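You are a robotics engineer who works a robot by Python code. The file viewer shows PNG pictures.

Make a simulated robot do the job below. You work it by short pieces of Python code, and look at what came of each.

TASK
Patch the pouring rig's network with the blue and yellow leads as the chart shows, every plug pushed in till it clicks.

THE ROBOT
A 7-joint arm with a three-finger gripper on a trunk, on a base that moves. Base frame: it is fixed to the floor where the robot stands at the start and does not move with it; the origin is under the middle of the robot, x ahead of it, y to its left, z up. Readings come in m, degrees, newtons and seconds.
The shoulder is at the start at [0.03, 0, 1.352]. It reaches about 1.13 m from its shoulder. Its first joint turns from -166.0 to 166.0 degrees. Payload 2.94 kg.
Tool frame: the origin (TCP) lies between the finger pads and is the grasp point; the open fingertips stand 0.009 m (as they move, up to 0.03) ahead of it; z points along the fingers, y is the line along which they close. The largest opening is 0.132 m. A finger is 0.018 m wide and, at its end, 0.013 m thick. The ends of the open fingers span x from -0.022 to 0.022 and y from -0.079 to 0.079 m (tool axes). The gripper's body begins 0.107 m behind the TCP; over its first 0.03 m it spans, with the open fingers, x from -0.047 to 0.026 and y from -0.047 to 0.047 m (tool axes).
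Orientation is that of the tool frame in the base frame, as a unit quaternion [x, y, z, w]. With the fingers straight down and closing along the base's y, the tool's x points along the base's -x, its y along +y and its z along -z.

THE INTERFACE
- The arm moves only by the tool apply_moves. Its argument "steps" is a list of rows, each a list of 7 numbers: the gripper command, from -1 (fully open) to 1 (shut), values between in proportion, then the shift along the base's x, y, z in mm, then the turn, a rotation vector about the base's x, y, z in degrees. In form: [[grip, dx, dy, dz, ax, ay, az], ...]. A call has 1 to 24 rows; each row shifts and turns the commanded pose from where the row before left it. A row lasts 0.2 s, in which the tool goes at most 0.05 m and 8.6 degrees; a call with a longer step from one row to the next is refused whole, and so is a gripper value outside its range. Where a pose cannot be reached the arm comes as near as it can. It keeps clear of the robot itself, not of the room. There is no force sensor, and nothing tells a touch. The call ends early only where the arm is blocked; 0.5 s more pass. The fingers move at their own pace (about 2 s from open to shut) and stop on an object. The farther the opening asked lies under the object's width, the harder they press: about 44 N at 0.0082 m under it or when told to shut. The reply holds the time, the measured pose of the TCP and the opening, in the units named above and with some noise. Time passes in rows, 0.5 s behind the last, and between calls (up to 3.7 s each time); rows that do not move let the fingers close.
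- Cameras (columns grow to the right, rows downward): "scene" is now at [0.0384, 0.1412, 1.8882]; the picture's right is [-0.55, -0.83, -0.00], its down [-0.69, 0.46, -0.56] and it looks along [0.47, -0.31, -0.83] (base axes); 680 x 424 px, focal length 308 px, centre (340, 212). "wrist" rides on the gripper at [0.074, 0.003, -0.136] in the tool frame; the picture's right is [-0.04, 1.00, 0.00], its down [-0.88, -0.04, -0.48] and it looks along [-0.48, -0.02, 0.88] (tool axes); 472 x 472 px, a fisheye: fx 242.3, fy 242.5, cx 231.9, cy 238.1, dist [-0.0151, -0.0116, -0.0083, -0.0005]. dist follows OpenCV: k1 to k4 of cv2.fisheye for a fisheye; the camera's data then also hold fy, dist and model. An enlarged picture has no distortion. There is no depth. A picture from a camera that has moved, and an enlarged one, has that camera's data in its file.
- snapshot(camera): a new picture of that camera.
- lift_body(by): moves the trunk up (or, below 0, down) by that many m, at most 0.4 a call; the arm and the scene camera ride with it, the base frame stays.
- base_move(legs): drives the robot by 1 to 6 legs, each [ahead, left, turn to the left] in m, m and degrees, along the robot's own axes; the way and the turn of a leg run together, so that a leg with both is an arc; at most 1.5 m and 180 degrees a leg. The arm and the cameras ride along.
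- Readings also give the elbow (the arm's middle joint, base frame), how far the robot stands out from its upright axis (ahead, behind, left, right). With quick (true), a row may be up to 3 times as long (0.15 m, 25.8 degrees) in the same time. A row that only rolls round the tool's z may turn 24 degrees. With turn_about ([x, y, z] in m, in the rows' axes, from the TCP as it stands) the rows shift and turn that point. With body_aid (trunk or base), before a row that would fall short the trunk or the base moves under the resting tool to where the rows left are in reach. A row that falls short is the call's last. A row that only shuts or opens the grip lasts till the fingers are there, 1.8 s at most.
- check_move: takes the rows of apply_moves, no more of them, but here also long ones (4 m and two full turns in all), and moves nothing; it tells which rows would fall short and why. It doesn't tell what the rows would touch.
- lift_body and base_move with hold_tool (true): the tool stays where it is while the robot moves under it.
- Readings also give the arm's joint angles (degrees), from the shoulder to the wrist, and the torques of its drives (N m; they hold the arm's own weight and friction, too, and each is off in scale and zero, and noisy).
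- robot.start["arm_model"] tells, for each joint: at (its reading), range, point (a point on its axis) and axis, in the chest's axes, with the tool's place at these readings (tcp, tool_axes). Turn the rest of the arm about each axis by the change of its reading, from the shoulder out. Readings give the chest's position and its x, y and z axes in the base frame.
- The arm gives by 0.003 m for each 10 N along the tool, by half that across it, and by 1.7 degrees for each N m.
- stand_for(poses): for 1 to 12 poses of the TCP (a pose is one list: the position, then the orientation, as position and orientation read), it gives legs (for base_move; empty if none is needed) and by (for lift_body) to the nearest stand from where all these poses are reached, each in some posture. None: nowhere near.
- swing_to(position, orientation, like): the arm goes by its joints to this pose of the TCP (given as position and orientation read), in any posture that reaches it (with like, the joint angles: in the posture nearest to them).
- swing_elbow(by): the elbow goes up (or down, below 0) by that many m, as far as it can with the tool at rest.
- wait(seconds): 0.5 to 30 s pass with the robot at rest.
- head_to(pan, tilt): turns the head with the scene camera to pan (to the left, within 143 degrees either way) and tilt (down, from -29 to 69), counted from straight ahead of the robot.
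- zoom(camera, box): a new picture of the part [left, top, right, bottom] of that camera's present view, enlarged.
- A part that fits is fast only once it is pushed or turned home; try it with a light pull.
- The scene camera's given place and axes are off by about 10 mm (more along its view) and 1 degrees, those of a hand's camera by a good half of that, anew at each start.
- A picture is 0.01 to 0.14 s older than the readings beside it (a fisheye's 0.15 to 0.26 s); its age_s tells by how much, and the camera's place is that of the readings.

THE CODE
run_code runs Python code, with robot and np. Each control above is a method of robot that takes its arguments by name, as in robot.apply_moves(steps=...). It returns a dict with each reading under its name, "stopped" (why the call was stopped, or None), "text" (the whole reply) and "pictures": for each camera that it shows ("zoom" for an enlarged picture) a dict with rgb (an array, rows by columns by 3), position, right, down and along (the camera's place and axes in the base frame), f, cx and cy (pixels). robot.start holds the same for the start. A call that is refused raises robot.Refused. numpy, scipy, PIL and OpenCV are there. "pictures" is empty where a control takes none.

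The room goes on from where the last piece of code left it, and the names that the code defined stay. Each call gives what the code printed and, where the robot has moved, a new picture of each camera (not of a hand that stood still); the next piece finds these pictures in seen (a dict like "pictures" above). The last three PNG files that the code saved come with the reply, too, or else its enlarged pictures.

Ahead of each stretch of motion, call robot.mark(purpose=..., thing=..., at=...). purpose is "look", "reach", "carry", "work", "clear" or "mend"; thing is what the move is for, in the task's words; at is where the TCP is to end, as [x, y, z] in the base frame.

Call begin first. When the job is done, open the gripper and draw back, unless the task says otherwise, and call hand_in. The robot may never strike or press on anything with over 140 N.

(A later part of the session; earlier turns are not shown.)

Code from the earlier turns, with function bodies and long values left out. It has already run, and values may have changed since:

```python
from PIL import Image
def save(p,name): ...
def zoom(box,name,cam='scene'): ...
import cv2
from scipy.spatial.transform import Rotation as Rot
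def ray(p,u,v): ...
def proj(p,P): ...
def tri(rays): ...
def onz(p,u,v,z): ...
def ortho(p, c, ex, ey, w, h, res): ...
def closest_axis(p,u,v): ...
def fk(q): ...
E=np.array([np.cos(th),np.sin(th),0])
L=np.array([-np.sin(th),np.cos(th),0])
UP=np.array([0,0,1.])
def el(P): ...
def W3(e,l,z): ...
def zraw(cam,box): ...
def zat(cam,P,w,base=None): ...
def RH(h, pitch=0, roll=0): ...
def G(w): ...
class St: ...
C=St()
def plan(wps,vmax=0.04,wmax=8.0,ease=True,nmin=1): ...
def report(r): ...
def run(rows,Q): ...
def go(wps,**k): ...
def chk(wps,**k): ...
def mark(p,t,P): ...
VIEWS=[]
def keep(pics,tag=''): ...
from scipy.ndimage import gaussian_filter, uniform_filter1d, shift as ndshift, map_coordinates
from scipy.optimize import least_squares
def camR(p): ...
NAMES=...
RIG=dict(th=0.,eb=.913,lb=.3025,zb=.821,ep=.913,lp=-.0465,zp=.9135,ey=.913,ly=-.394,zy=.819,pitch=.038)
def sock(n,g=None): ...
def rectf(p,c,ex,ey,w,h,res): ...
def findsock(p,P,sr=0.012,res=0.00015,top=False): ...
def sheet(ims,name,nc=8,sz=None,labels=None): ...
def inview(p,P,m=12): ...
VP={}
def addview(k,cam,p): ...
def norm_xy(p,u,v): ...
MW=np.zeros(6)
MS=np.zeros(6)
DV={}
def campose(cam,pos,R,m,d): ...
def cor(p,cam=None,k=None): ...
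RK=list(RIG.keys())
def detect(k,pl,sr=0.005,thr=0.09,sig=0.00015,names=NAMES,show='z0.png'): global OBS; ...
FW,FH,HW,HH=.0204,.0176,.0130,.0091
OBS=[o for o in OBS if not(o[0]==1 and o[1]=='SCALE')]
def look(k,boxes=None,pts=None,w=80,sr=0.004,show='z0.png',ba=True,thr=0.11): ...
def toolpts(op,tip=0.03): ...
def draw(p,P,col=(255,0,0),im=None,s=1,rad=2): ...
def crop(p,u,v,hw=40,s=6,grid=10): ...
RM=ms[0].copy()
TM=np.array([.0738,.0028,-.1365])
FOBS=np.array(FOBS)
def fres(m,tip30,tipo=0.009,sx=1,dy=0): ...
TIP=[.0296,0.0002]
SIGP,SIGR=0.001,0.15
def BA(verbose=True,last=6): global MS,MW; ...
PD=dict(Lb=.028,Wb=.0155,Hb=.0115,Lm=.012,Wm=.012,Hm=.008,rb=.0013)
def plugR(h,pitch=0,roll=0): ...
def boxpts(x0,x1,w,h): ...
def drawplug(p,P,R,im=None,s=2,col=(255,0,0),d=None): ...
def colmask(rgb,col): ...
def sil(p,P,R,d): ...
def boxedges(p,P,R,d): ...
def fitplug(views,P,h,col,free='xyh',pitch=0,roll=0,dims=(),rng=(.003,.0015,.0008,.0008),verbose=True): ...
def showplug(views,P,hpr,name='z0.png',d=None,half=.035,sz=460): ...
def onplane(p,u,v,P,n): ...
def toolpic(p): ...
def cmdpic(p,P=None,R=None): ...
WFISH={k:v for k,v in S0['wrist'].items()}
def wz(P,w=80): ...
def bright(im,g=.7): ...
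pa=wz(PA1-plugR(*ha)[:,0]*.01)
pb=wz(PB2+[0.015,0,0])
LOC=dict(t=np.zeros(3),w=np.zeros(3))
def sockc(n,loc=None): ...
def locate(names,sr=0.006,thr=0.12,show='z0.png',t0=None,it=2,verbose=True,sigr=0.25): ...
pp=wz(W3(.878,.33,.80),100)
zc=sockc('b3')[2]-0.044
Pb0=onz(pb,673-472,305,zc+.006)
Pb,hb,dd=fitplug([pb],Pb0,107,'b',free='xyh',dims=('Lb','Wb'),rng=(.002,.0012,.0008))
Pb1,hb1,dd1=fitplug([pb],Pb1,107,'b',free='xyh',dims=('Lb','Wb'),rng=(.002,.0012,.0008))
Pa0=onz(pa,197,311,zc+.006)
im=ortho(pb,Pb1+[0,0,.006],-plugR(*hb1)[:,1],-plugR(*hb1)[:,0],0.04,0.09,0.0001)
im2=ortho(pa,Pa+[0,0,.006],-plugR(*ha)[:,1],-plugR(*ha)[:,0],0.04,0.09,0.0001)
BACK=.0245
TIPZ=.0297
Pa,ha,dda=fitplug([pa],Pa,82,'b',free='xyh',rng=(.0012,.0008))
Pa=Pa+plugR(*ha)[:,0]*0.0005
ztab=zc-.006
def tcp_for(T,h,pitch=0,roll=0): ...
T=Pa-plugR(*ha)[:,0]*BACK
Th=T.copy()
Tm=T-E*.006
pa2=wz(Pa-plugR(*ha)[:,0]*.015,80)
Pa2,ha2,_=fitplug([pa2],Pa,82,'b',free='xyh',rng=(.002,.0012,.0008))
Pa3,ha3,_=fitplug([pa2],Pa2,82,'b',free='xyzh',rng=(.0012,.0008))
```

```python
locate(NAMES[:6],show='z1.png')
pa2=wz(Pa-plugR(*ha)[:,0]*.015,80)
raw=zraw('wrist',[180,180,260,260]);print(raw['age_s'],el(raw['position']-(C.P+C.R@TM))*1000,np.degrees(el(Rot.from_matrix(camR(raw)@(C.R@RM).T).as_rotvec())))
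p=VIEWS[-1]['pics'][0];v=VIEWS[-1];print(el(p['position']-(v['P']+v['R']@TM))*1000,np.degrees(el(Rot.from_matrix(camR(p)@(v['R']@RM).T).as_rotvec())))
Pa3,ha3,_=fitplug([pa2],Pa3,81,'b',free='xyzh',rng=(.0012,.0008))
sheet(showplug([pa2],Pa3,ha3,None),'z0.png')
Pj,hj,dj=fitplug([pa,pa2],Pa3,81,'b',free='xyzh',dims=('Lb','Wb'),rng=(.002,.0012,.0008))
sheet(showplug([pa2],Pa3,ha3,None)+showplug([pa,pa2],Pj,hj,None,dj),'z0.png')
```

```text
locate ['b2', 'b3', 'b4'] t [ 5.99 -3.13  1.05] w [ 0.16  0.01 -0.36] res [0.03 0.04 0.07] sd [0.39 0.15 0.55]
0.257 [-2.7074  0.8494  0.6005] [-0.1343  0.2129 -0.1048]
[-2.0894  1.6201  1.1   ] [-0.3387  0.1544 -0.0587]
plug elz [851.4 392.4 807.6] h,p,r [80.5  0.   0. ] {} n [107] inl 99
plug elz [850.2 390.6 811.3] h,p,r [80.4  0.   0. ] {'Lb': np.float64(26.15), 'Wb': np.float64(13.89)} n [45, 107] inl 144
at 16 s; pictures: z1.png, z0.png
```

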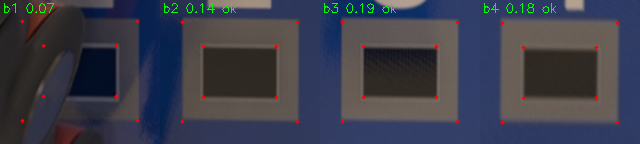

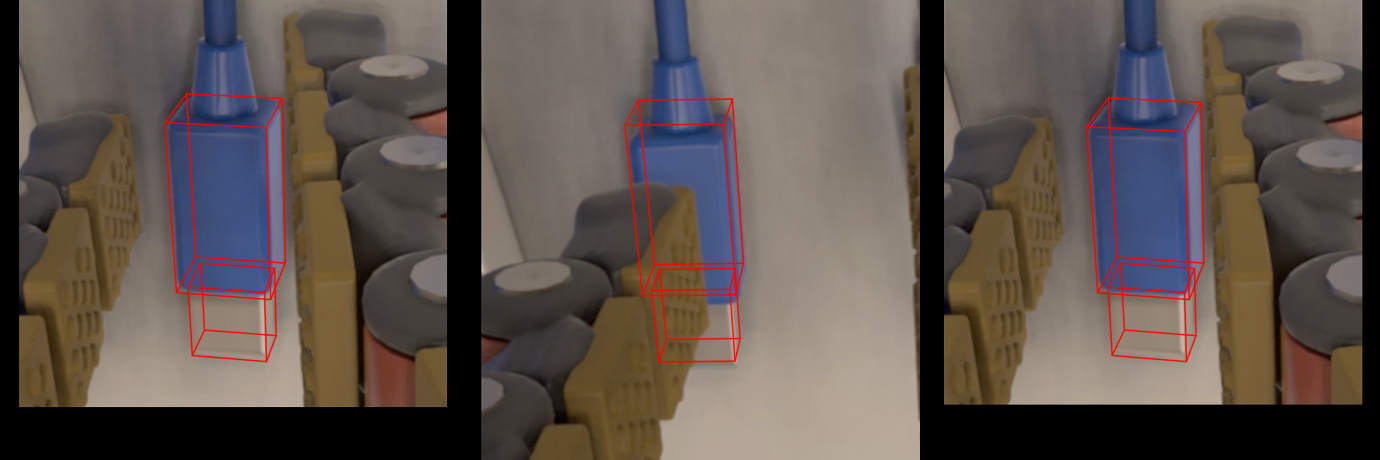

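```python
def addobs(k,ob):
    global OBS
    raw=zraw('wrist',[180,180,260,260]);addview(k,'wrist',raw);keep([raw],k);f0=cmdpic(WFISH);Rc=camR(f0)
    OBS=[o for o in OBS if o[0]!=k]
    for n,d in ob:
        c_=d@Rc;OBS.append((k,n,c_[0]/c_[2],c_[1]/c_[2],0.00015))
ob=locate(NAMES[:6],show=None);addobs(4,ob)
ims,lab=detect(3,[v for v in VIEWS if v['tag']==3][0]['pics'],sr=0.004,thr=0.11)
OB0=list(OBS);FO0=FOBS.copy();sv=(dict(RIG),MW.copy(),MS.copy(),dict(DV),list(TIP))
for eps in (-0.02,0,0.02):
    OBS=[(o[0],o[1],o[2]*(1+eps),o[3]*(1+eps),o[4]) if VP[o[0]][0]=='wrist' else o for o in OB0];FOBS=FO0.copy();FOBS[:,:2]*=1+eps
    print('eps',eps);BA(last=8)
OBS=OB0;FOBS=FO0;RIG.update(sv[0]);MW=sv[1];MS=sv[2];DV=sv[3];TIP[:]=sv[4]
sb4=robot.snapshot(camera='scene')['pictures']['scene'];s4=zat('scene',C.P-[0,0,.03],70,sb4);save(s4,'z0.png')
```

```text
locate ['b2', 'b3', 'b4'] t [ 6.01 -3.12  1.04] w [ 0.16  0.01 -0.36] res [0.03 0.04 0.07] sd [0.39 0.15 0.55]
eps -0.02
{'th': -0.04012, 'eb': 0.87466, 'lb': 0.28136, 'zb': 0.84695, 'ep': 0.87272, 'lp': -0.04786, 'zp': 0.93783, 'ey': 0.87425, 'ly': -0.3775, 'zy': 0.84689, 'pitch': 0.0359}
sd [0.84 0.81 0.99 0.86 0.7  0.98 0.91 1.14 1.01 0.07 0.42 0.45 0.57 2.62 2.19 1.76]
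MW [11.3412  3.1695  1.1128] [-0.3186 -0.4186 -0.2613] MS [10.6176  7.8441 16.0106] [-0.2162  0.0088 -0.0953] tip [np.float64(0.02834997002175911), np.float64(-6.843785694181887e-05)]
s1 22 rms mm 0.05 max 0.13 [-0.   0.  -0.1] [-0.01  0.   -0.01]
0 6 rms mm 0.1 max 0.24 [ 0.6 -0.2  0.6] [-0.12 -0.28 -0.  ]
1 16 rms mm 0.1 max 0.23 [ 1.  -0.8 -0.6] [-0.05 -0.09  0.38]
2 10 rms mm 0.06 max 0.14 [-0.1  0.6  0.3] [-0.09  0.02  0.33]
3 5 rms mm 0.05 max 0.09 [-1.5 -1.   0.8] [-0.06  0.06 -0.09]
s3 12 rms mm 0.05 max 0.12 [ 0.1 -0.3 -0.4] [0.01 0.   0.01]
4 3 rms mm 0.09 max 0.15 [-0.5  1.8 -1. ] [-0.    0.05  0.18]
fingers 10 rms mm 0.26 max 0.69
eps 0
{'th': -0.06754, 'eb': 0.87436, 'lb': 0.28151, 'zb': 0.84647, 'ep': 0.87339, 'lp': -0.04962, 'zp': 0.93688, 'ey': 0.87373, 'ly': -0.38167, 'zy': 0.84642, 'pitch': 0.03616}
sd [0.95 0.85 1.02 0.97 0.87 1.   1.06 1.43 1.04 0.08 0.43 0.44 0.56 2.64 2.32 1.73]
MW [11.593   4.4126  4.302 ] [ 0.1291 -0.4976 -0.1907] MS [8.21   6.281  9.8979] [-0.3316  0.1795 -0.0853] tip [np.float64(0.028918299038217455), np.float64(1.0571639469989857e-05)]
s1 22 rms mm 0.06 max 0.17 [-0.1 -0.1  0.1] [ 0.    0.   -0.01]
0 6 rms mm 0.11 max 0.22 [ 1.  -0.8  0.3] [-0.27 -0.25 -0.16]
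1 16 rms mm 0.11 max 0.27 [ 2.9 -2.5 -2.5] [-0.02 -0.13  0.41]
2 10 rms mm 0.04 max 0.07 [-0.1  1.1  0.3] [0.   0.02 0.36]
3 5 rms mm 0.06 max 0.13 [-2.3 -0.4  1.6] [-0.04  0.07 -0.06]
s3 12 rms mm 0.08 max 0.18 [ 0.1 -0.1 -0.4] [-0.    0.    0.01]
4 3 rms mm 0.09 max 0.18 [-1.4  1.9 -0.2] [-0.02  0.07  0.18]
fingers 10 rms mm 0.21 max 0.54
eps 0.02
{'th': -0.08383, 'eb': 0.87435, 'lb': 0.28129, 'zb': 0.84577, 'ep': 0.87444, 'lp': -0.05192, 'zp': 0.93566, 'ey': 0.8736, 'ly': -0.38633, 'zy': 0.84573, 'pitch': 0.03643}
sd [1.13 0.9  1.09 1.14 1.03 1.05 1.26 1.75 1.11 0.1  0.45 0.44 0.55 2.7  2.45 1.73]
MW [11.7189  5.5701  7.2949] [ 0.56   -0.5362 -0.1374] MS [6.8922 5.0308 3.8318] [-0.4222  0.3141 -0.0807] tip [np.float64(0.02950748490485002), np.float64(0.00010781168094300275)]
s1 22 rms mm 0.1 max 0.26 [-0.2 -0.2  0.2] [ 0.01  0.   -0.01]
0 6 rms mm 0.17 max 0.33 [ 1.2 -1.3 -0.1] [-0.47 -0.22 -0.39]
1 16 rms mm 0.14 max 0.35 [ 5.2 -5.  -4.6] [ 0.01 -0.16  0.43]
2 10 rms mm 0.05 max 0.13 [0.1 1.2 0.2] [0.07 0.01 0.35]
3 5 rms mm 0.07 max 0.15 [-3.  -0.1  2.3] [-0.03  0.08 -0.05]
s3 12 rms mm 0.11 max 0.23 [ 0.1  0.  -0.4] [-0.01  0.01  0.  ]
4 3 rms mm 0.1 max 0.19 [-2.1  1.9  0.3] [-0.04  0.07  0.18]
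fingers 10 rms mm 0.19 max 0.41
at 16 s; pictures: z0.png
```

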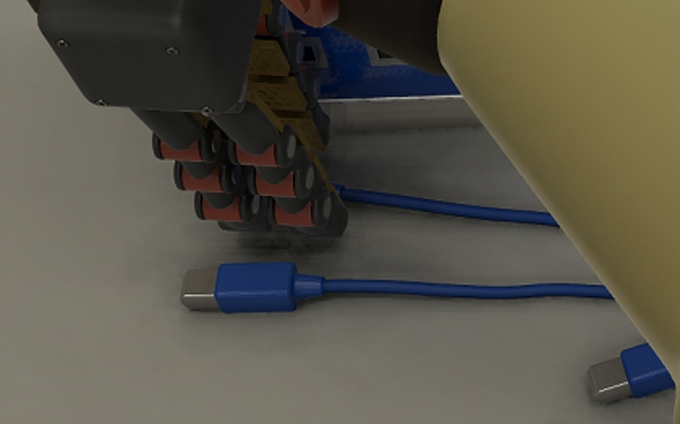

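```python
EPS=np.zeros(3)  # wrist pinhole scale, wrist angle scale, scene scale
def fixxy(xy,w,eps):
    if not w: return xy*(1+eps[2])
    xy=xy*(1+eps[0]);r_=np.linalg.norm(xy,axis=1,keepdims=True);return xy/r_*np.tan(np.arctan(r_)*(1+eps[1]))
def BA(verbose=True,last=6,se=(.02,1e-5,.02),sp=.001):
    global MW,MS
    ks=list(VP.keys())
    x0=np.r_[[RIG[k] for k in RK],MW,MS,np.concatenate([DV.get(k,np.zeros(6)) for k in ks]),EPS,TIP]
    byk={k:[o for o in OBS if o[0]==k] for k in ks}
    idx={k:np.array([NAMES.index(o[1]) for o in byk[k]],int) for k in ks};ob={k:np.array([o[2:] for o in byk[k]]) for k in ks}
    def f(x,split=False):
        g=dict(zip(RK,x[:11]));mw=x[11:17];ms_=x[17:23];res=[];per={};eps=x[-5:-2]
        SK=np.array([sock(n,g) for n in NAMES])
        D=x[23:-5].reshape(-1,6);DR=Rot.from_rotvec(D[:,3:]).as_matrix()
        Mw=Rot.from_rotvec(mw[3:]).as_matrix();Ms=Rot.from_rotvec(ms_[3:]).as_matrix()
        for i,k in enumerate(ks):
            cam,pos,R=VP[k];d=D[i];w=cam=='wrist'
            pos=pos+R@(mw if w else ms_)[:3]+d[:3];R=DR[i]@R@(Mw if w else Ms)
            if byk[k]:
                c=(SK[idx[k]]-pos)@R;o=ob[k]
                e=(c[:,:2]/c[:,2:]-fixxy(o[:,:2],w,eps))*c[:,2:]**2/np.linalg.norm(c,axis=1)[:,None]
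                per[k]=e*1000;res.append((e/o[:,2:]*2).ravel())
            res.append(d[:3]/(SIGP if w else .001));res.append(d[3:]/np.radians(SIGR if w else .05))
        pos,R=campose('w',TM,RM,mw,np.zeros(6))
        P=np.c_[FOBS[:,2],FOBS[:,3]+np.sign(FOBS[:,3])*x[-1],np.where(FOBS[:,4]>.1,.009,x[-2])];c_=(P-pos)@R
        fr=(c_[:,:2]/c_[:,2:]-fixxy(FOBS[:,:2],True,eps))*c_[:,2:];per['fingers']=fr*1000
        res+= [fr.ravel()/.0003,eps/np.array(se),[x[-1]/.0007,(g['pitch']-.036)/sp],mw[:3]/.006,mw[3:]/np.radians(.6),ms_[:3]/.012,ms_[3:]/np.radians(1),[(g['eb']-g['ey'])/.0003,(g['zb']-g['zy'])/.0002]]
        return per if split else np.concatenate(res)
    s=least_squares(f,x0,loss='soft_l1',f_scale=2,x_scale=np.r_[.1,np.ones(len(x0)-1)*.001],max_nfev=25);x=s.x
    RIG.update(zip(RK,x[:11]));MW=x[11:17];MS=x[17:23];TIP[:]=x[-2:];EPS[:]=x[-5:-2]
    for i,k in enumerate(ks): DV[k]=x[23+6*i:29+6*i]
    if verbose:
        sd=np.sqrt(np.diag(np.linalg.inv(s.jac.T@s.jac)))
        print('cost',round(s.cost,1),'EPS',EPS,sd[-5:-2]);print({k:round(float(v),5) for k,v in RIG.items()});print('sd',np.round(sd[1:17]*1000,2))
        print('MW',MW[:3]*1000,np.degrees(MW[3:]),'MS',MS[:3]*1000,np.degrees(MS[3:]),'tip',np.array(TIP))
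        for k,e in list(f(x,True).items())[-last:]: print(k,len(e),'rms mm',np.sqrt((e**2).mean()).round(2),'max',np.abs(e).max().round(2),*((np.round(el(DV[k][:3])*1000,1),np.round(np.degrees(el(DV[k][3:])),2)) if k in DV else ()))
BA(last=1,se=(1e-5,1e-5,1e-5));BA(last=1,se=(1e-5,.02,.02));BA(last=1,se=(.02,.02,.02));BA(last=8,se=(.02,1e-5,.02))
```

```text
cost 47.5 EPS [-0. -0.  0.] [0. 0. 0.]
{'th': -0.06192, 'eb': 0.87448, 'lb': 0.28181, 'zb': 0.84625, 'ep': 0.87388, 'lp': -0.04977, 'zp': 0.93635, 'ey': 0.87374, 'ly': -0.3817, 'zy': 0.84619, 'pitch': 0.0362}
sd [0.94 0.83 1.   0.93 0.84 0.93 1.09 1.28 1.01 0.07 0.41 0.4  0.56 2.39 2.15 1.69]
MW [11.3726  4.4551  4.3493] [ 0.1376 -0.4277 -0.211 ] MS [9.2927 5.45   9.2727] [-0.3842  0.1235 -0.0794] tip [ 0.0288 -0.    ]
fingers 10 rms mm 0.23 max 0.58
cost 45.1 EPS [-0.     -0.0032 -0.0033] [0.     0.0015 0.0069]
{'th': -0.06384, 'eb': 0.87449, 'lb': 0.28156, 'zb': 0.84605, 'ep': 0.8737, 'lp': -0.04955, 'zp': 0.9365, 'ey': 0.87378, 'ly': -0.38099, 'zy': 0.84596, 'pitch': 0.03613}
sd [0.93 0.83 1.01 0.91 0.84 0.94 1.07 1.32 1.03 0.08 0.4  0.41 0.63 2.44 2.14 1.67]
MW [11.4257  4.5406  3.7617] [ 0.1675 -0.4433 -0.2143] MS [9.6487 3.0145 7.2178] [-0.5133  0.1055 -0.0832] tip [ 0.0289 -0.    ]
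fingers 10 rms mm 0.23 max 0.58
cost 35.8 EPS [-0.0188 -0.0011 -0.0159] [0.0042 0.0016 0.0073]
{'th': -0.0382, 'eb': 0.87464, 'lb': 0.28145, 'zb': 0.84684, 'ep': 0.87289, 'lp': -0.04776, 'zp': 0.9376, 'ey': 0.87417, 'ly': -0.37697, 'zy': 0.84675, 'pitch': 0.0359}
sd [0.84 0.79 1.   0.82 0.77 0.95 0.93 1.36 1.02 0.09 0.39 0.51 0.87 3.01 2.02 1.71]
MW [11.2489  3.3044  1.1768] [-0.281 -0.388 -0.299] MS [10.2301  7.2521 -0.8979] [-0.2541  0.024  -0.0929] tip [ 0.0283 -0.0001]
fingers 10 rms mm 0.28 max 0.76
cost 36.0 EPS [-0.0198 -0.     -0.0153] [0.004  0.     0.0073]
{'th': -0.0361, 'eb': 0.87464, 'lb': 0.28152, 'zb': 0.84696, 'ep': 0.87289, 'lp': -0.04773, 'zp': 0.93763, 'ey': 0.87417, 'ly': -0.37698, 'zy': 0.84688, 'pitch': 0.03591}
sd [0.83 0.79 0.98 0.82 0.76 0.94 0.92 1.35 1.   0.08 0.39 0.49 0.87 2.89 2.02 1.71]
MW [11.2319  3.2154  1.2216] [-0.3131 -0.383  -0.3029] MS [10.1478  8.154  -0.4006] [-0.2044  0.0255 -0.0923] tip [ 0.0282 -0.0001]
s1 22 rms mm 0.03 max 0.08 [-0.1 -0.   0.2] [-0.  0. -0.]
0 6 rms mm 0.06 max 0.12 [ 0.7 -0.2  0.6] [-0.16 -0.29  0.03]
1 16 rms mm 0.07 max 0.17 [ 1.5 -1.  -0.8] [-0.01 -0.06  0.36]
2 10 rms mm 0.06 max 0.12 [-0.2  0.7  0.1] [-0.1  -0.01  0.31]
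3 5 rms mm 0.03 max 0.06 [-1.7 -1.1  1. ] [-0.01  0.06 -0.16]
s3 12 rms mm 0.04 max 0.07 [ 0.1 -0.1 -0.2] [ 0. -0.  0.]
4 3 rms mm 0.04 max 0.07 [-0.6  1.7 -1. ] [-0.05  0.05  0.31]
fingers 10 rms mm 0.29 max 0.77
at 16 s; pictures: none, as the robot has not moved
```

```python
BA(verbose=False,se=(1e-5,1e-5,1e-5),sp=.00002);print(RIG,MW,TIP)
T1=W3(.849,.3712,.8035);T2=W3(.8455,.3715,.7975)
r=go([(tcp_for(T1,82,0,-9),82,G(.022),0,-9),(tcp_for(T2,82),82,G(.022),0,0)],vmax=.006,wmax=3.5)
print(r['joint torques'])
pa3=wz(Pa-plugR(*ha)[:,0]*.015,80)
locate(NAMES[:6],show=None)
z_=sockc('b2')[2]-.044
P_=Pa2.copy();P_[2]=z_
Pa4,ha4,d4=fitplug([pa3],P_-E*.001,82,'b',free='xyh',dims=('Lb','Wb'),rng=(.003,.002,.0012,.0008))
print('in tool',C.R.T@(Pa4-C.P)*1000)
sheet(showplug([pa3],Pa4,ha4,None,d4)+[bright(wz(Pa-plugR(*ha)[:,0]*.015+E*.01,130)['rgb'])],'z0.png')
```

```text
{'th': np.float64(-0.06626066488987412), 'eb': np.float64(0.8741050884233048), 'lb': np.float64(0.28252071899783693), 'zb': np.float64(0.847978249075049), 'ep': np.float64(0.8730065386031811), 'lp': np.float64(-0.0487232846031031), 'zp': np.float64(0.9381807597665541), 'ey': np.float64(0.8733513696274846), 'ly': np.float64(-0.3801014290283065), 'zy': np.float64(0.8479485955271748), 'pitch': np.float64(0.03612812559493653)} [ 0.0115  0.0039  0.0038 -0.0019 -0.0078 -0.005 ] [np.float64(0.028558763770271046), np.float64(0.00010707539897766132)]
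t=17.9 cmd elz=[0.8455 0.3715 0.8272] h=82.0 err_mm=[-2.4  1.3  0.4] rot=[ 0.09 -0.08  0.2 ] open=0.0219 stop=None q=[-17.0, 55.8, 16.4, 57.9, 0.1, 49.3, -50.1] trunk=1.1819
[-1.54, -35.49, -22.91, -9.87, 0.3, 0.03, 0.16]
no sockets found
plug elz [850.3 393.3 804.9] h,p,r [80.7  0.   0. ] {'Lb': np.float64(27.25), 'Wb': np.float64(14.13)} n [106] inl 96
in tool [-22.2642  -1.7261  22.2795]
at 18 s; pictures: scene, wrist, z0.png
```

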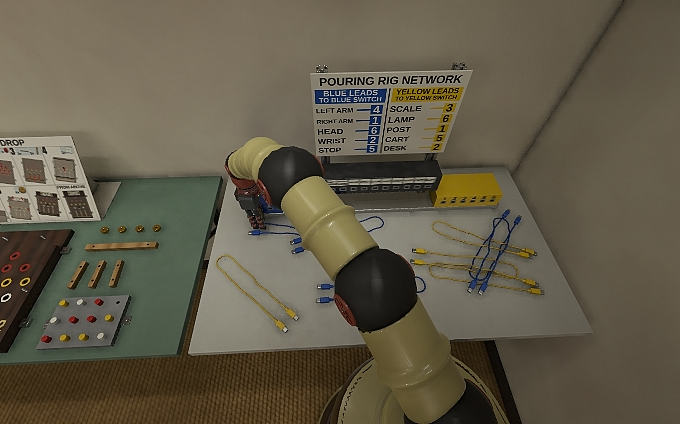

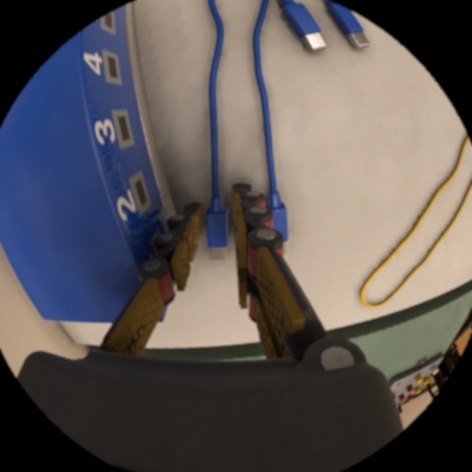

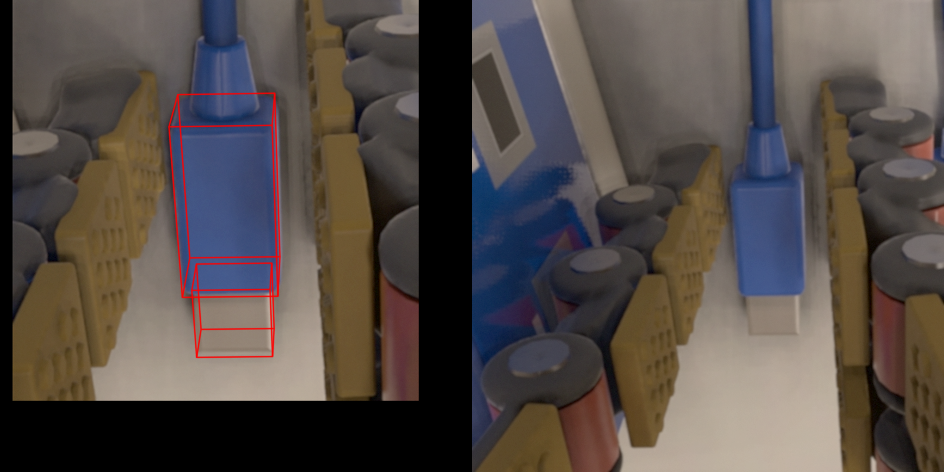

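```python
RIG['pitch']=.036
BA(verbose=True,last=1,se=(1e-4,1e-4,1e-4),sp=.00002)
ob=locate(NAMES[:6],t0=W3(.004,-.001,-.002),sr=.014,it=3,show='z1.png',thr=.1)
print(el(sockc('b2')), 'tips above table mm',(C.P[2]-.029-(sockc('b2')[2]-.05))*1000)
sb5=robot.snapshot(camera='scene')['pictures']['scene'];s5=zat('scene',C.P-[0,0,.03],60,sb5);save(s5,'z0.png')
```

```text
cost 50.6 EPS [-0. -0.  0.] [0.0001 0.0001 0.0001]
{'th': -0.07571, 'eb': 0.87316, 'lb': 0.28099, 'zb': 0.84758, 'ep': 0.87254, 'lp': -0.04894, 'zp': 0.93728, 'ey': 0.87226, 'ly': -0.37921, 'zy': 0.84754, 'pitch': 0.03601}
sd [0.93 0.74 0.86 0.88 0.73 0.86 1.07 0.81 0.87 0.02 0.4  0.41 0.56 2.43 2.13 1.66]
MW [11.3519  4.5982  4.2644] [ 0.1887 -0.4156 -0.2136] MS [ 9.0525  4.5245 12.8841] [-0.4423  0.1318 -0.0709] tip [0.0289 0.    ]
fingers 10 rms mm 0.23 max 0.58
locate ['b4'] t [ 3.63 -1.86 -2.98] w [ 0.   -0.   -0.01] res [0.] sd [1.66 1.36 3.44]
[0.8769 0.3331 0.8446] tips above table mm 3.5959444285750264
at 18 s; pictures: z1.png, z0.png
```

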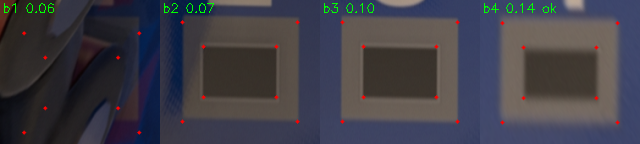

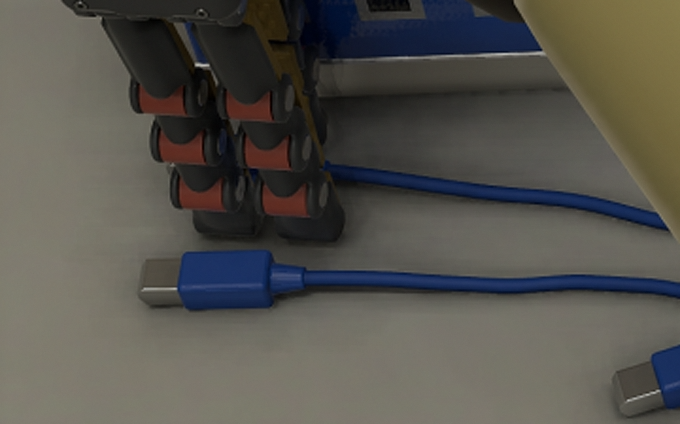

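```python
from scipy.ndimage import maximum_filter1d
HW,HH=.0130,.0088
def findsock(p,P,sr=0.012,res=0.00012):
    im,ok=rectf(p,P,-L,-UP,FW+2*sr+.004,FH+2*sr+.004,res)
    f=np.log(im.astype(float)+12)
    gx=gaussian_filter(f,(2.5,2.5,0),order=(0,1,0))*1.25;gy=gaussian_filter(f,(2.5,2.5,0),order=(1,0,0))*1.25
    ax=np.sqrt((gx**2).sum(2))*ok;ay=np.sqrt((gy**2).sum(2))*ok
    mx=gx.mean(2)*ok;my=gy.mean(2)*ok
    def V(a,len_): return uniform_filter1d(a,int(len_*.8/res),axis=0)
    def Hh(a,len_): return uniform_filter1d(a,int(len_*.8/res),axis=1)
    def sh(a,dx,dy): return ndshift(a,(-dy/res,-dx/res),order=1)
    AX=maximum_filter1d(V(ax,FH),11,axis=1);AY=maximum_filter1d(Hh(ay,FW),17,axis=0)
    T=[sh(AX,-FW/2,0),sh(AX,FW/2,0),sh(AY,0,-FH/2),sh(AY,0,FH/2),
       sh(V(-mx,HH),-HW/2,0),sh(V(mx,HH),HW/2,0),sh(Hh(-my,HW),0,-HH/2),sh(Hh(my,HW),0,HH/2)]
    T=np.array([np.sqrt(np.clip(t,0,None)) for t in T]);S=T.sum(0)
    ny,nx=S.shape;k=int(sr/res);S2=np.zeros_like(S);sl=(slice(ny//2-k,ny//2+k+1),slice(nx//2-k,nx//2+k+1));S2[sl]=S[sl]
    v,u=np.unravel_index(S2.argmax(),S.shape)
    # refine each edge of the mouth by itself
    def pk(pr,c):
        c=int(round(c));a=max(c-6,1);seg=pr[a:c+7];w=np.clip(seg-.6*seg.max(),0,None);return a+(w*np.arange(len(seg))).sum()/(w.sum()+1e-12)
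    Vx=V(mx,HH)[v];Hy=Hh(my,HW)[:,u]
    x0,x1,y0,y1=pk(-Vx,u-HW/2/res),pk(Vx,u+HW/2/res),pk(-Hy,v-HH/2/res),pk(Hy,v+HH/2/res)
    uu,vv=(x0+x1)/2,(y0+y1)/2;findsock.size=((x1-x0)*res,(y1-y0)*res)
    Q=P-L*(uu-nx//2)*res-UP*(vv-ny//2)*res
    vis=im.copy()
    for x in(x0,x1):
        for y in(y0,y1): cv2.circle(vis,(int(round(x)),int(round(y))),2,(255,0,0),-1)
    return Q,T[:,v,u].min(),T[:,v,u].mean(),vis
ob=locate(NAMES[:6],sr=.004,it=3,show='z1.png',thr=.1);print(findsock.size)
print(el(sockc('b2')), 'tips above table mm',(C.P[2]-.029-(sockc('b2')[2]-.05))*1000)
```

```text
locate ['b2', 'b3', 'b4'] t [ 4.24 -1.58 -2.55] w [ 0.13  0.   -0.39] res [0.03 0.04 0.07] sd [0.31 0.11 0.5 ]
(np.float64(0.012762701337773557), np.float64(0.008423374435012777))
[0.8772 0.3332 0.8449] tips above table mm 3.254018358605837
at 18 s; pictures: z1.png
```

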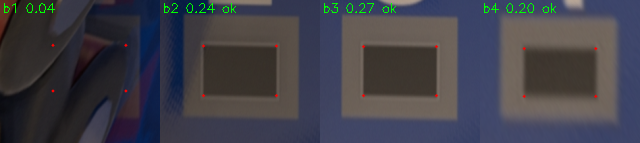

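```python
def hold(g,n=1):
    q=np.r_[C.P,C.h,g,getattr(C,'pitch',0),getattr(C,'roll',0)]
    return run([[g,0,0,0,0,0,0]]*n,np.array([q]*n))
def inhand(col,guess=None,free='xyh',show='z0.png',z=None,dims=('Lb','Wb')):
    g=np.array(guess if guess is not None else [-BACK,0,.023]);
    if z is not None: g[2]=z
    P=C.P+C.R@g;p=wz(P+C.R@[.008,0,0],80)
    Pq,hq,dq=fitplug([p],P,C.h,col,free=free,dims=dims,rng=(.003,.002,.0012,.0008),verbose=False)
    t=C.R.T@(Pq-C.P);print('in hand',np.round(t*1000,2),'dh',round(hq[0]-C.h,1),{k:round(dq[k]*1000,2) for k in dims})
    if show: sheet(showplug([p],Pq,hq,None,dq)+[bright(p['rgb'])],show)
    return t,hq[0]-C.h,p
GH=G(.006)
r=go([(C.P+[0,0,-.0042]+E*.0005,81.5,G(.022))]);print(r['joint torques'])
locate(NAMES[:6],sr=.008,show=None,thr=.1)
r=hold(GH);print(r['joint torques'])
locate(NAMES[:6],sr=.008,show=None,thr=.1)
t,dh,p=inhand('b')
```

```text
t=18.4 cmd elz=[0.846  0.3715 0.823 ] h=81.5 err_mm=[-2.7  1.2  4.5] rot=[0.16 0.01 0.29] open=0.0219 stop=None q=[-17.0, 56.4, 16.1, 57.3, 0.1, 49.8, -49.8] trunk=1.1827
[0.82, -31.21, -21.0, -9.19, -0.09, -0.76, 0.18]
locate ['b2', 'b3', 'b4'] t [ 4.78 -1.62 -6.21] w [ 0.11  0.   -0.72] res [0.04 0.03 0.07] sd [0.32 0.12 0.49]
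t=19.6 cmd elz=[0.846  0.3715 0.823 ] h=81.5 err_mm=[-0.7  2.6  5.6] rot=[-0.09  0.08  0.13] open=0.0151 stop=None q=[-17.0, 56.6, 16.0, 57.1, 0.0, 49.9, -49.5] trunk=1.1825
[-0.62, -31.07, -19.49, -8.22, 0.29, -0.04, 0.09]
locate ['b2', 'b3', 'b4'] t [ 2.79 -1.91 -5.58] w [ 0.09  0.   -0.33] res [0.02 0.04 0.06] sd [0.3  0.11 0.48]
in hand [-22.13  -0.97  23.  ] dh -0.4 {'Lb': np.float64(27.4), 'Wb': np.float64(13.03)}
at 20 s; pictures: scene, wrist, z0.png
```

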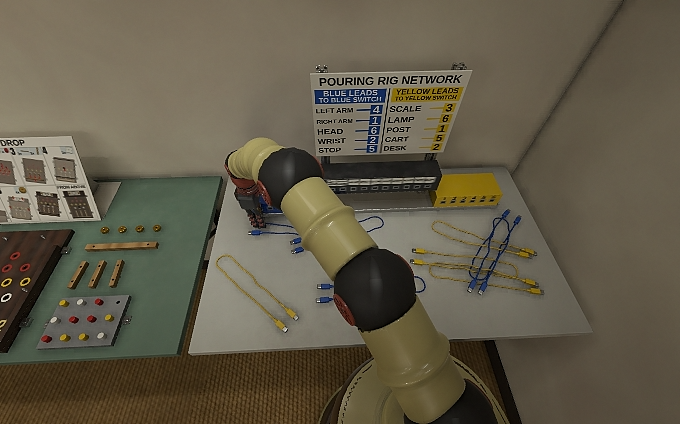

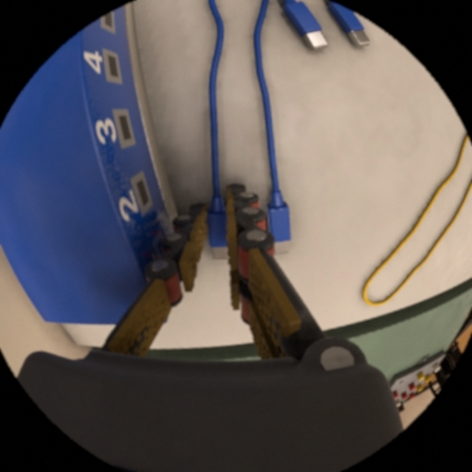

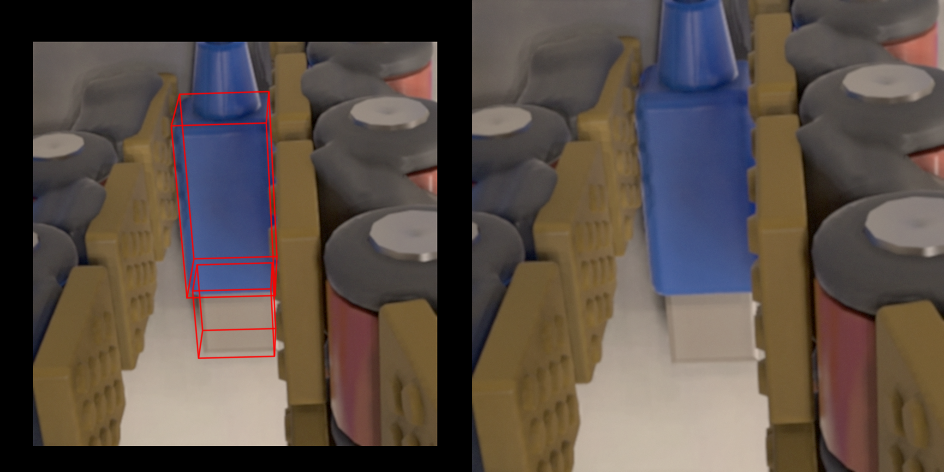

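```python
def seq(segs):
    """segs: list of ('go',wps,kw) / ('grip',g) / ('rest',n): one call, no stop between them"""
    sv=dict(C.__dict__);rows=[];Qs=[]
    for s_ in segs:
        if s_[0]=='go':
            ro,Q=plan(s_[1],**(s_[2] if len(s_)>2 else {}));rows+=ro;Qs+=list(Q);q=Q[-1]
            C.P=q[:3].copy();C.h=q[3];C.g=q[4];C.pitch=q[5];C.roll=q[6];C.R=RH(q[3],q[5],q[6])
        else:
            if s_[0]=='grip': C.g=s_[1]
            for i in range(1 if s_[0]=='grip' else s_[1]):
                rows.append([float(C.g),0,0,0,0,0,0]);Qs.append(np.r_[C.P,C.h,C.g,C.pitch,C.roll])
    C.__dict__.update(sv)
    return run(rows,np.array(Qs))
mark('mend','blue lead, first plug',C.P+C.R@[.0025,0,-.004])
P1=C.P+[0,0,.005];P2=P1+C.R@[.0027,0,0];P3=P2-[0,0,.0012]
r=seq([('go',[(P1,C.h,G(.020))]),('rest',2),('go',[(P2,C.h,G(.020))]),('go',[(P3,C.h,G(.020))]),('grip',GH)]);print(r['joint torques'])
locate(NAMES[:6],t0=W3(.004,-.0016,-.0028),sr=.008,show=None,thr=.1);print('sock-tcp',(sockc('b2')[2]-C.P[2])*1000)
t,dh,p=inhand('b',z=.0235)
```

```text
t=22.1 cmd elz=[0.8456 0.3688 0.8268] h=81.5 err_mm=[-2.3  2.4  1.2] rot=[-0.09  0.08  0.13] open=0.0148 stop=None q=[-16.8, 56.0, 16.4, 57.8, 0.1, 49.5, -49.8] trunk=1.1828
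[0.69, -34.36, -23.31, -9.72, -0.09, 0.16, 0.08]
locate ['b2', 'b3', 'b4'] t [ 3.68 -2.27 -1.67] w [ 0.09  0.   -0.34] res [0.03 0.03 0.06] sd [0.29 0.11 0.46]
sock-tcp 19.060880810280345
in hand [-24.71  -1.33  23.5 ] dh -1.0 {'Lb': np.float64(27.67), 'Wb': np.float64(12.46)}
at 22 s; pictures: scene, wrist, z0.png
```

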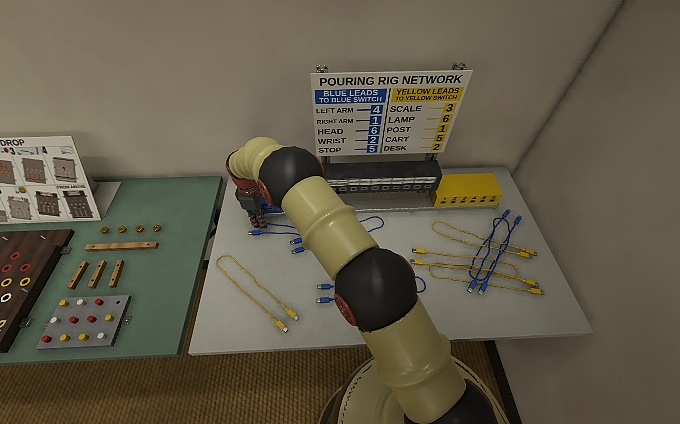

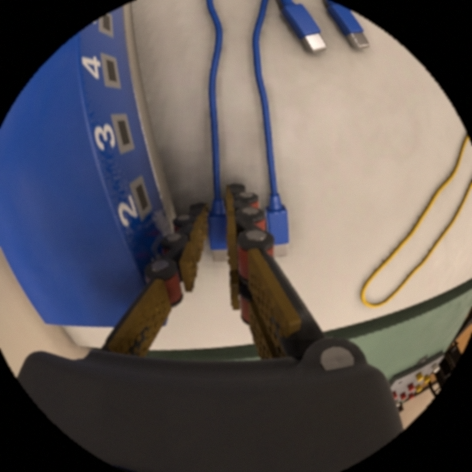

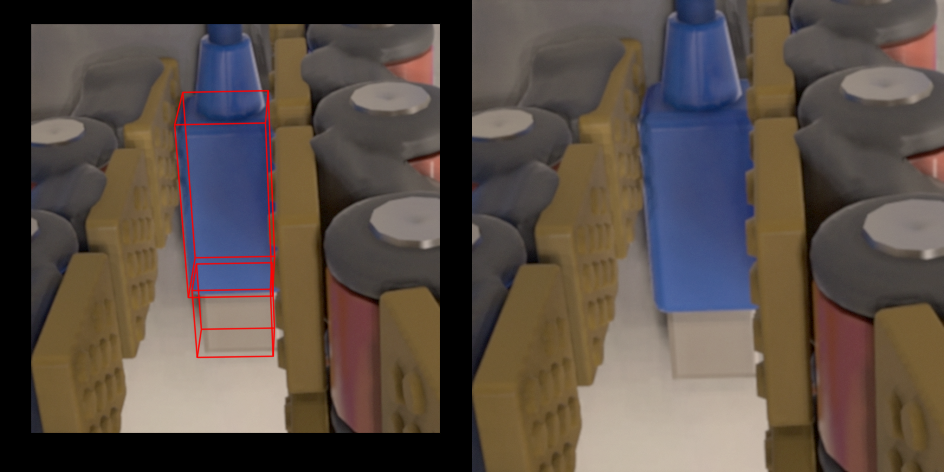

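```python
ZP=.0235
def handview(name='z0.png',ztop=None):
    p=toolpic(zraw('wrist',[184,190,264,270]))
    z=(ZP-.004) if ztop is None else ztop
    im=bright(ortho(p,[-.025,0,z],[0,1,0],[-1,0,0],0.04,0.06,0.00006))
    H,Wd=im.shape[:2]
    for k in range(-15,16,5): x=int(Wd/2+k/.06);cv2.line(im,(x,H-12),(x,H),(255,0,0),1);cv2.putText(im,str(k),(x-8,H-15),0,.4,(255,0,0),1)
    for k in range(0,55,5): y=int(H/2+(k-25)/.06);cv2.line(im,(0,y),(12,y),(255,0,0),1);cv2.putText(im,str(-k),(14,y+4),0,.4,(255,0,0),1)
    if name: Image.fromarray(im).save(name)
    return im,p
hv0,hp0=handview(None)
S=el(sock('RIGHT ARM'))
pre=W3(S[0]+.003-.0367-.012,S[1],S[2]-.002+ZP)
mark('carry','blue lead to RIGHT ARM',pre)
r=go([(W3(.835,.362,.855),80,GH),(W3(.795,.23,.935),40,GH),(pre,0,GH)])
locate(NAMES[6:12],t0=W3(.003,0,-.002),sr=.012,it=3,show='z1.png',thr=.1)
hv1,hp1=handview(None);sheet([hv0,hv1],'z0.png')
```

```text
t=25.1 cmd elz=[0.827  0.0771 0.9588] h=0.0 err_mm=[-2.2  0.6  1.1] rot=[-0.14  0.21  0.14] open=0.0148 stop=None q=[5.1, 27.8, 23.2, 83.2, -0.1, 45.7, 9.9] trunk=1.1812
locate ['WRIST', 'STOP', 'SCALE'] t [ 1.36 -0.41  0.84] w [ 0.05  0.   -0.14] res [0.04 0.08 0.06] sd [0.73 0.37 0.96]
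at 25 s; pictures: scene, wrist, z1.png, z0.png
```

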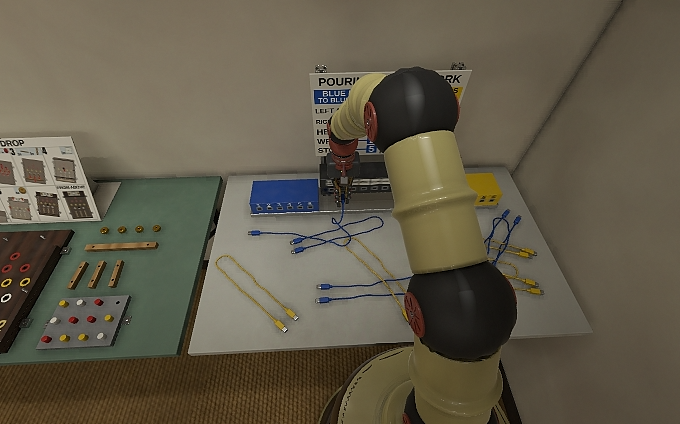

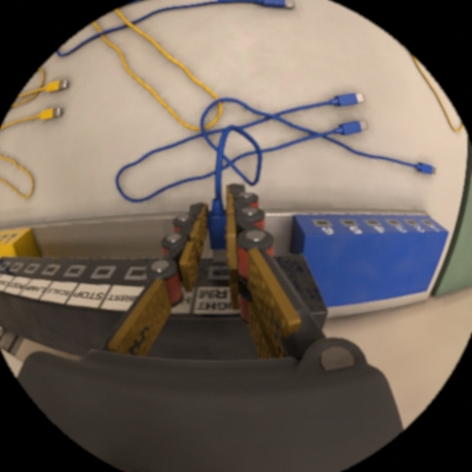

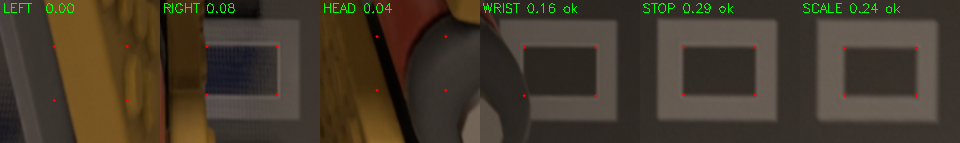

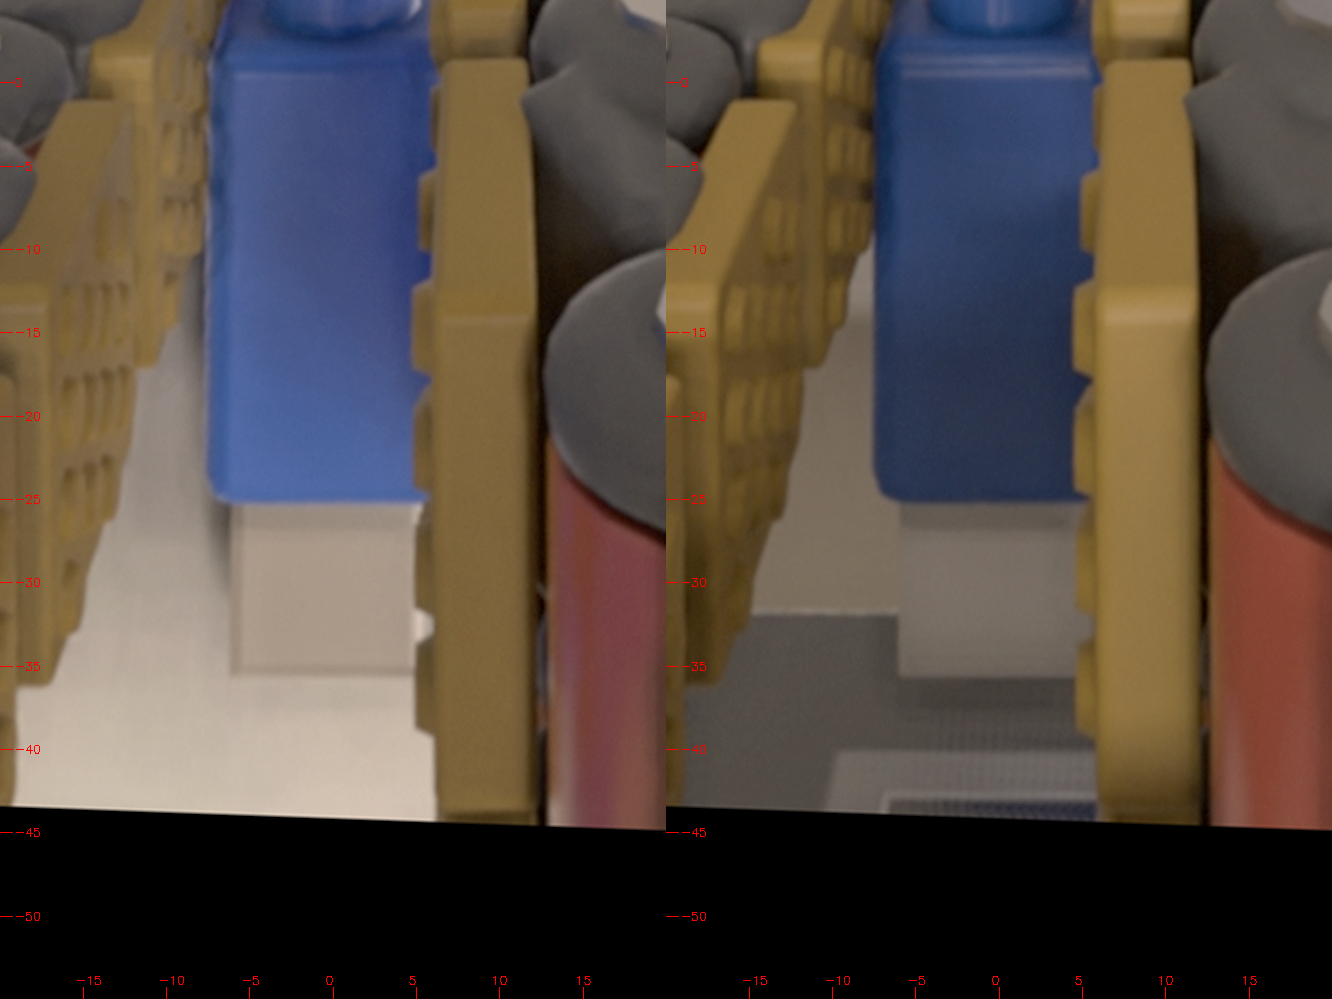

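```python
RIG0=dict(RIG)
RIG.update(th=0.,eb=.8727,ep=.8727,ey=.8727,lp=-.049,lb=.281,ly=-.379,zp=.9374,zb=.8474,zy=.8474,pitch=.036)
def findsock(p,P,sr=0.012,res=0.00012,half=False):
    im,ok=rectf(p,P,-L,-UP,FW+2*sr+.004,FH+2*sr+.004,res)
    f=np.log(im.astype(float)+12)
    gx=gaussian_filter(f,(2.5,2.5,0),order=(0,1,0))*1.25;gy=gaussian_filter(f,(2.5,2.5,0),order=(1,0,0))*1.25
    ax=np.sqrt((gx**2).sum(2))*ok;ay=np.sqrt((gy**2).sum(2))*ok
    mx=gx.mean(2)*ok;my=gy.mean(2)*ok
    def V(a,len_): return uniform_filter1d(a,int(len_*.8/res),axis=0)
    def Hh(a,len_): return uniform_filter1d(a,int(len_*(.55 if half else .8)/res),axis=1)
    def sh(a,dx,dy): return ndshift(a,(-dy/res,-dx/res),order=1)
    AX=maximum_filter1d(V(ax,FH),11,axis=1);AY=maximum_filter1d(Hh(ay,FW),17,axis=0)
    T=[sh(AX,-FW/2,0),sh(AX,FW/2,0),sh(AY,0,-FH/2),sh(AY,0,FH/2),
       sh(V(-mx,HH),-HW/2,0),sh(V(mx,HH),HW/2,0),sh(Hh(-my,HW),0,-HH/2),sh(Hh(my,HW),0,HH/2)]
    if half: T=[T[i] for i in (1,2,5,6,7)]
    T=np.array([np.sqrt(np.clip(t,0,None)) for t in T]);S=T.sum(0)
    ny,nx=S.shape;k=int(sr/res);S2=np.zeros_like(S);sl=(slice(ny//2-k,ny//2+k+1),slice(nx//2-k,nx//2+k+1));S2[sl]=S[sl]
    v,u=np.unravel_index(S2.argmax(),S.shape)
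    def pk(pr,c):
        c=int(round(c));a=max(c-6,1);seg=pr[a:c+7];w=np.clip(seg-.6*seg.max(),0,None);return a+(w*np.arange(len(seg))).sum()/(w.sum()+1e-12)
    Vx=V(mx,HH)[v];Hy=Hh(my,HW)[:,u]
    x0,x1,y0,y1=pk(-Vx,u-HW/2/res),pk(Vx,u+HW/2/res),pk(-Hy,v-HH/2/res),pk(Hy,v+HH/2/res)
    if half: x0=x1-HW/res
    uu,vv=(x0+x1)/2,(y0+y1)/2;findsock.size=((x1-x0)*res,(y1-y0)*res)
    Q=P-L*(uu-nx//2)*res-UP*(vv-ny//2)*res
    vis=im.copy()
    for x in(x0,x1):
        for y in(y0,y1): cv2.circle(vis,(int(round(x)),int(round(y))),2,(255,0,0),-1)
    return Q,T[:,v,u].min(),T[:,v,u].mean(),vis
def locate(names=NAMES,target=None,sr=0.006,thr=0.14,show='z0.png',t0=None,it=2,verbose=True,sigr=0.3,maxd=.40):
    if t0 is not None: LOC['t']=np.array(t0,float);LOC['w']=np.zeros(3)
    f0=cmdpic(WFISH);pl={};o=f0['position']
    for n in names:
        u,v=proj(f0,sockc(n))[0]
        if np.hypot(u-232,v-238)<212 and v<345 and np.linalg.norm(sockc(n)-o)<maxd: pl[n]=wz(sockc(n),80)
    for i in range(it):
        ob=[];ims=[];lab=[];sz=[]
        for n,p in pl.items():
            Q,mn,me,vis=findsock(p,sockc(n),sr=sr if i==0 else 0.002,half=(n==target))
            ok=mn>thr and abs(findsock.size[0]-HW)<.0008 and abs(findsock.size[1]-HH)<.0009
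            ims.append(vis);lab.append(f'{n[:5]} {mn:.2f}'+(' ok' if ok else ''))
            if ok: d=Q-p['position'];ob.append((n,d/np.linalg.norm(d)));sz.append(findsock.size)
        if len(ob)==0: break
        tp=LOC['t'].copy();sg=np.array([[0.00004+0.0004*np.linalg.norm(sockc(n)-o)] for n,_ in ob])
        def f(x,raw=False):
            lc=dict(t=x[:3],w=x[3:]);e=np.array([np.cross(sockc(n,lc)-o,d) for n,d in ob])
            if raw: return e
            return np.r_[(e/sg).ravel(),x[3:]/np.radians(sigr),(x[:3]-tp)/.004]
        s=least_squares(f,np.r_[LOC['t'],LOC['w']],loss='soft_l1',x_scale=.001);LOC['t']=s.x[:3];LOC['w']=s.x[3:]
    if show: sheet(ims,show,nc=8,sz=160,labels=lab)
    if len(ob)==0: print('no sockets found');return None
    LOC['sz']=np.array(sz)
    if verbose:
        J=s.jac;cov=np.linalg.inv(J.T@J);M=np.array([E,L,UP])
        print('locate',[n[:4] for n,_ in ob],'t',np.round(el(LOC['t'])*1000,2),'w',np.round(np.degrees(el(LOC['w'])),2),'res',np.round(np.linalg.norm(f(s.x,True),axis=1)*1000,2),'sd',np.round(np.sqrt(np.diag(M@cov[:3,:3]@M.T))*1000,2))
    return ob
HW,HH=.0129,.0086
ob=locate(target='RIGHT ARM',show='z1.png',it=3);print(LOC['sz']*1000)
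print('socket in tool',C.R.T@(sockc('RIGHT ARM')-C.P)*1000)
sb6=robot.snapshot(camera='scene')['pictures']['scene'];s6=zat('scene',C.P-[0,0,.03]+E*.02,50,sb6);save(s6,'z0.png')
```

```text
locate ['b2', 'b3', 'b4', 'b5', 'b6', 'RIGH', 'WRIS', 'STOP', 'SCAL', 'LAMP', 'POST'] t [ 2.02 -0.3  -0.36] w [-0.17 -0.31 -0.44] res [0.02 0.11 0.02 0.01 0.04 0.06 0.12 0.02 0.01 0.   0.1 ] sd [0.18 0.12 0.14]
[[12.4383  8.3345]
 [12.4304  8.3015]
 [12.4298  8.2776]
 [12.533   8.296 ]
 [12.6464  8.3386]
 [12.9     8.711 ]
 [12.8046  8.6596]
 [12.8309  8.5916]
 [12.7431  8.5105]
 [12.6335  8.3266]
 [12.6142  8.3181]]
socket in tool [-47.8266  -0.8239  21.4963]
at 25 s; pictures: z1.png, z0.png
```

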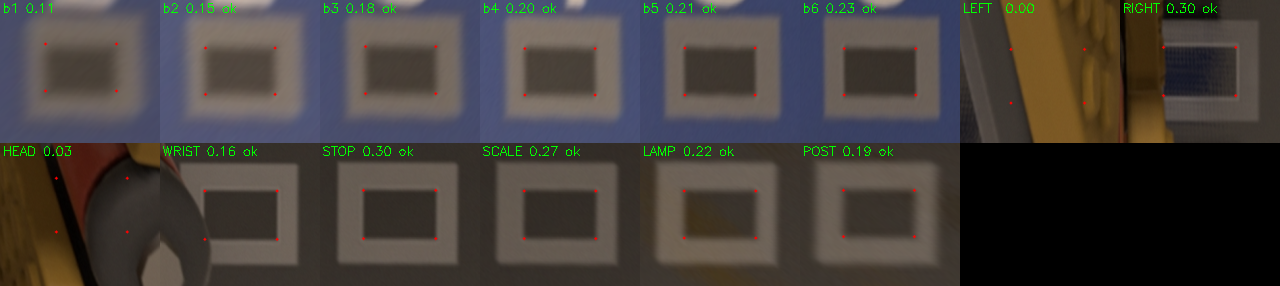

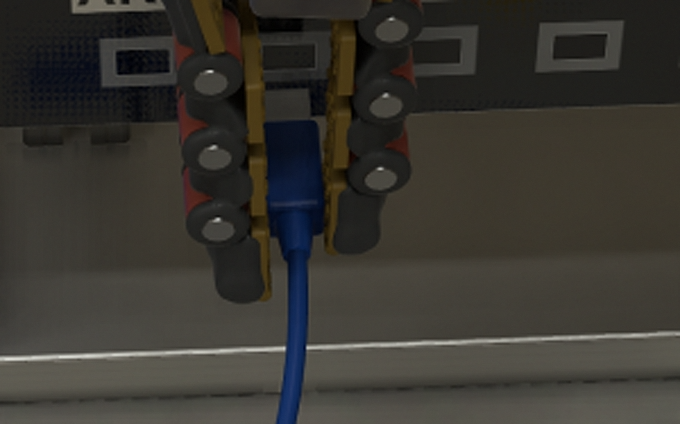

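```python
ZP=.0233
TIPT=np.array([-.0356,-.00015,ZP])
def aligned(n,depth,tip=None):
    tip=TIPT if tip is None else tip
    return sockc(n)+E*depth-C.R@tip
A=aligned('RIGHT ARM',-.003);B_=aligned('RIGHT ARM',.0025)
mark('work','push blue plug into RIGHT ARM',aligned('RIGHT ARM',.012))
r=seq([('go',[(A,0,GH)],dict(vmax=.005)),('go',[(B_,0,GH)],dict(vmax=.003))]);print(r['joint torques'])
def status(n,show='z0.png',**k):
    locate(target=None,show=None,**k)
    s_=C.R.T@(sockc(n)-C.P);print('socket in tool',np.round(s_*1000,2),'nose depth mm',round((s_[0]-TIPT[0])*1000,2))
    hv,hp=handview(None)
    if show: Image.fromarray(hv).save(show)
    return s_,hv
s_,hv=status('RIGHT ARM')
```

```text
t=26.3 cmd elz=[0.8417 0.0764 0.9606] h=0.0 err_mm=[-4.6  0.4  1.7] rot=[-0.16  0.33  0.14] open=0.0148 stop=None q=[5.4, 29.6, 22.3, 80.8, -0.2, 47.4, 9.8] trunk=1.1819
[-0.2, -29.35, -24.63, -12.64, 0.17, -0.81, 0.02]
locate ['b3', 'b4', 'b5', 'b6', 'WRIS', 'STOP', 'SCAL', 'LAMP', 'POST'] t [ 4.39 -1.16 -0.91] w [ 0.05 -0.34 -0.48] res [0.04 0.01 0.03 0.06 0.04 0.   0.05 0.01 0.09] sd [0.27 0.16 0.14]
socket in tool [-35.5   -0.84  23.91] nose depth mm 0.1
at 26 s; pictures: scene, wrist, z0.png
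```

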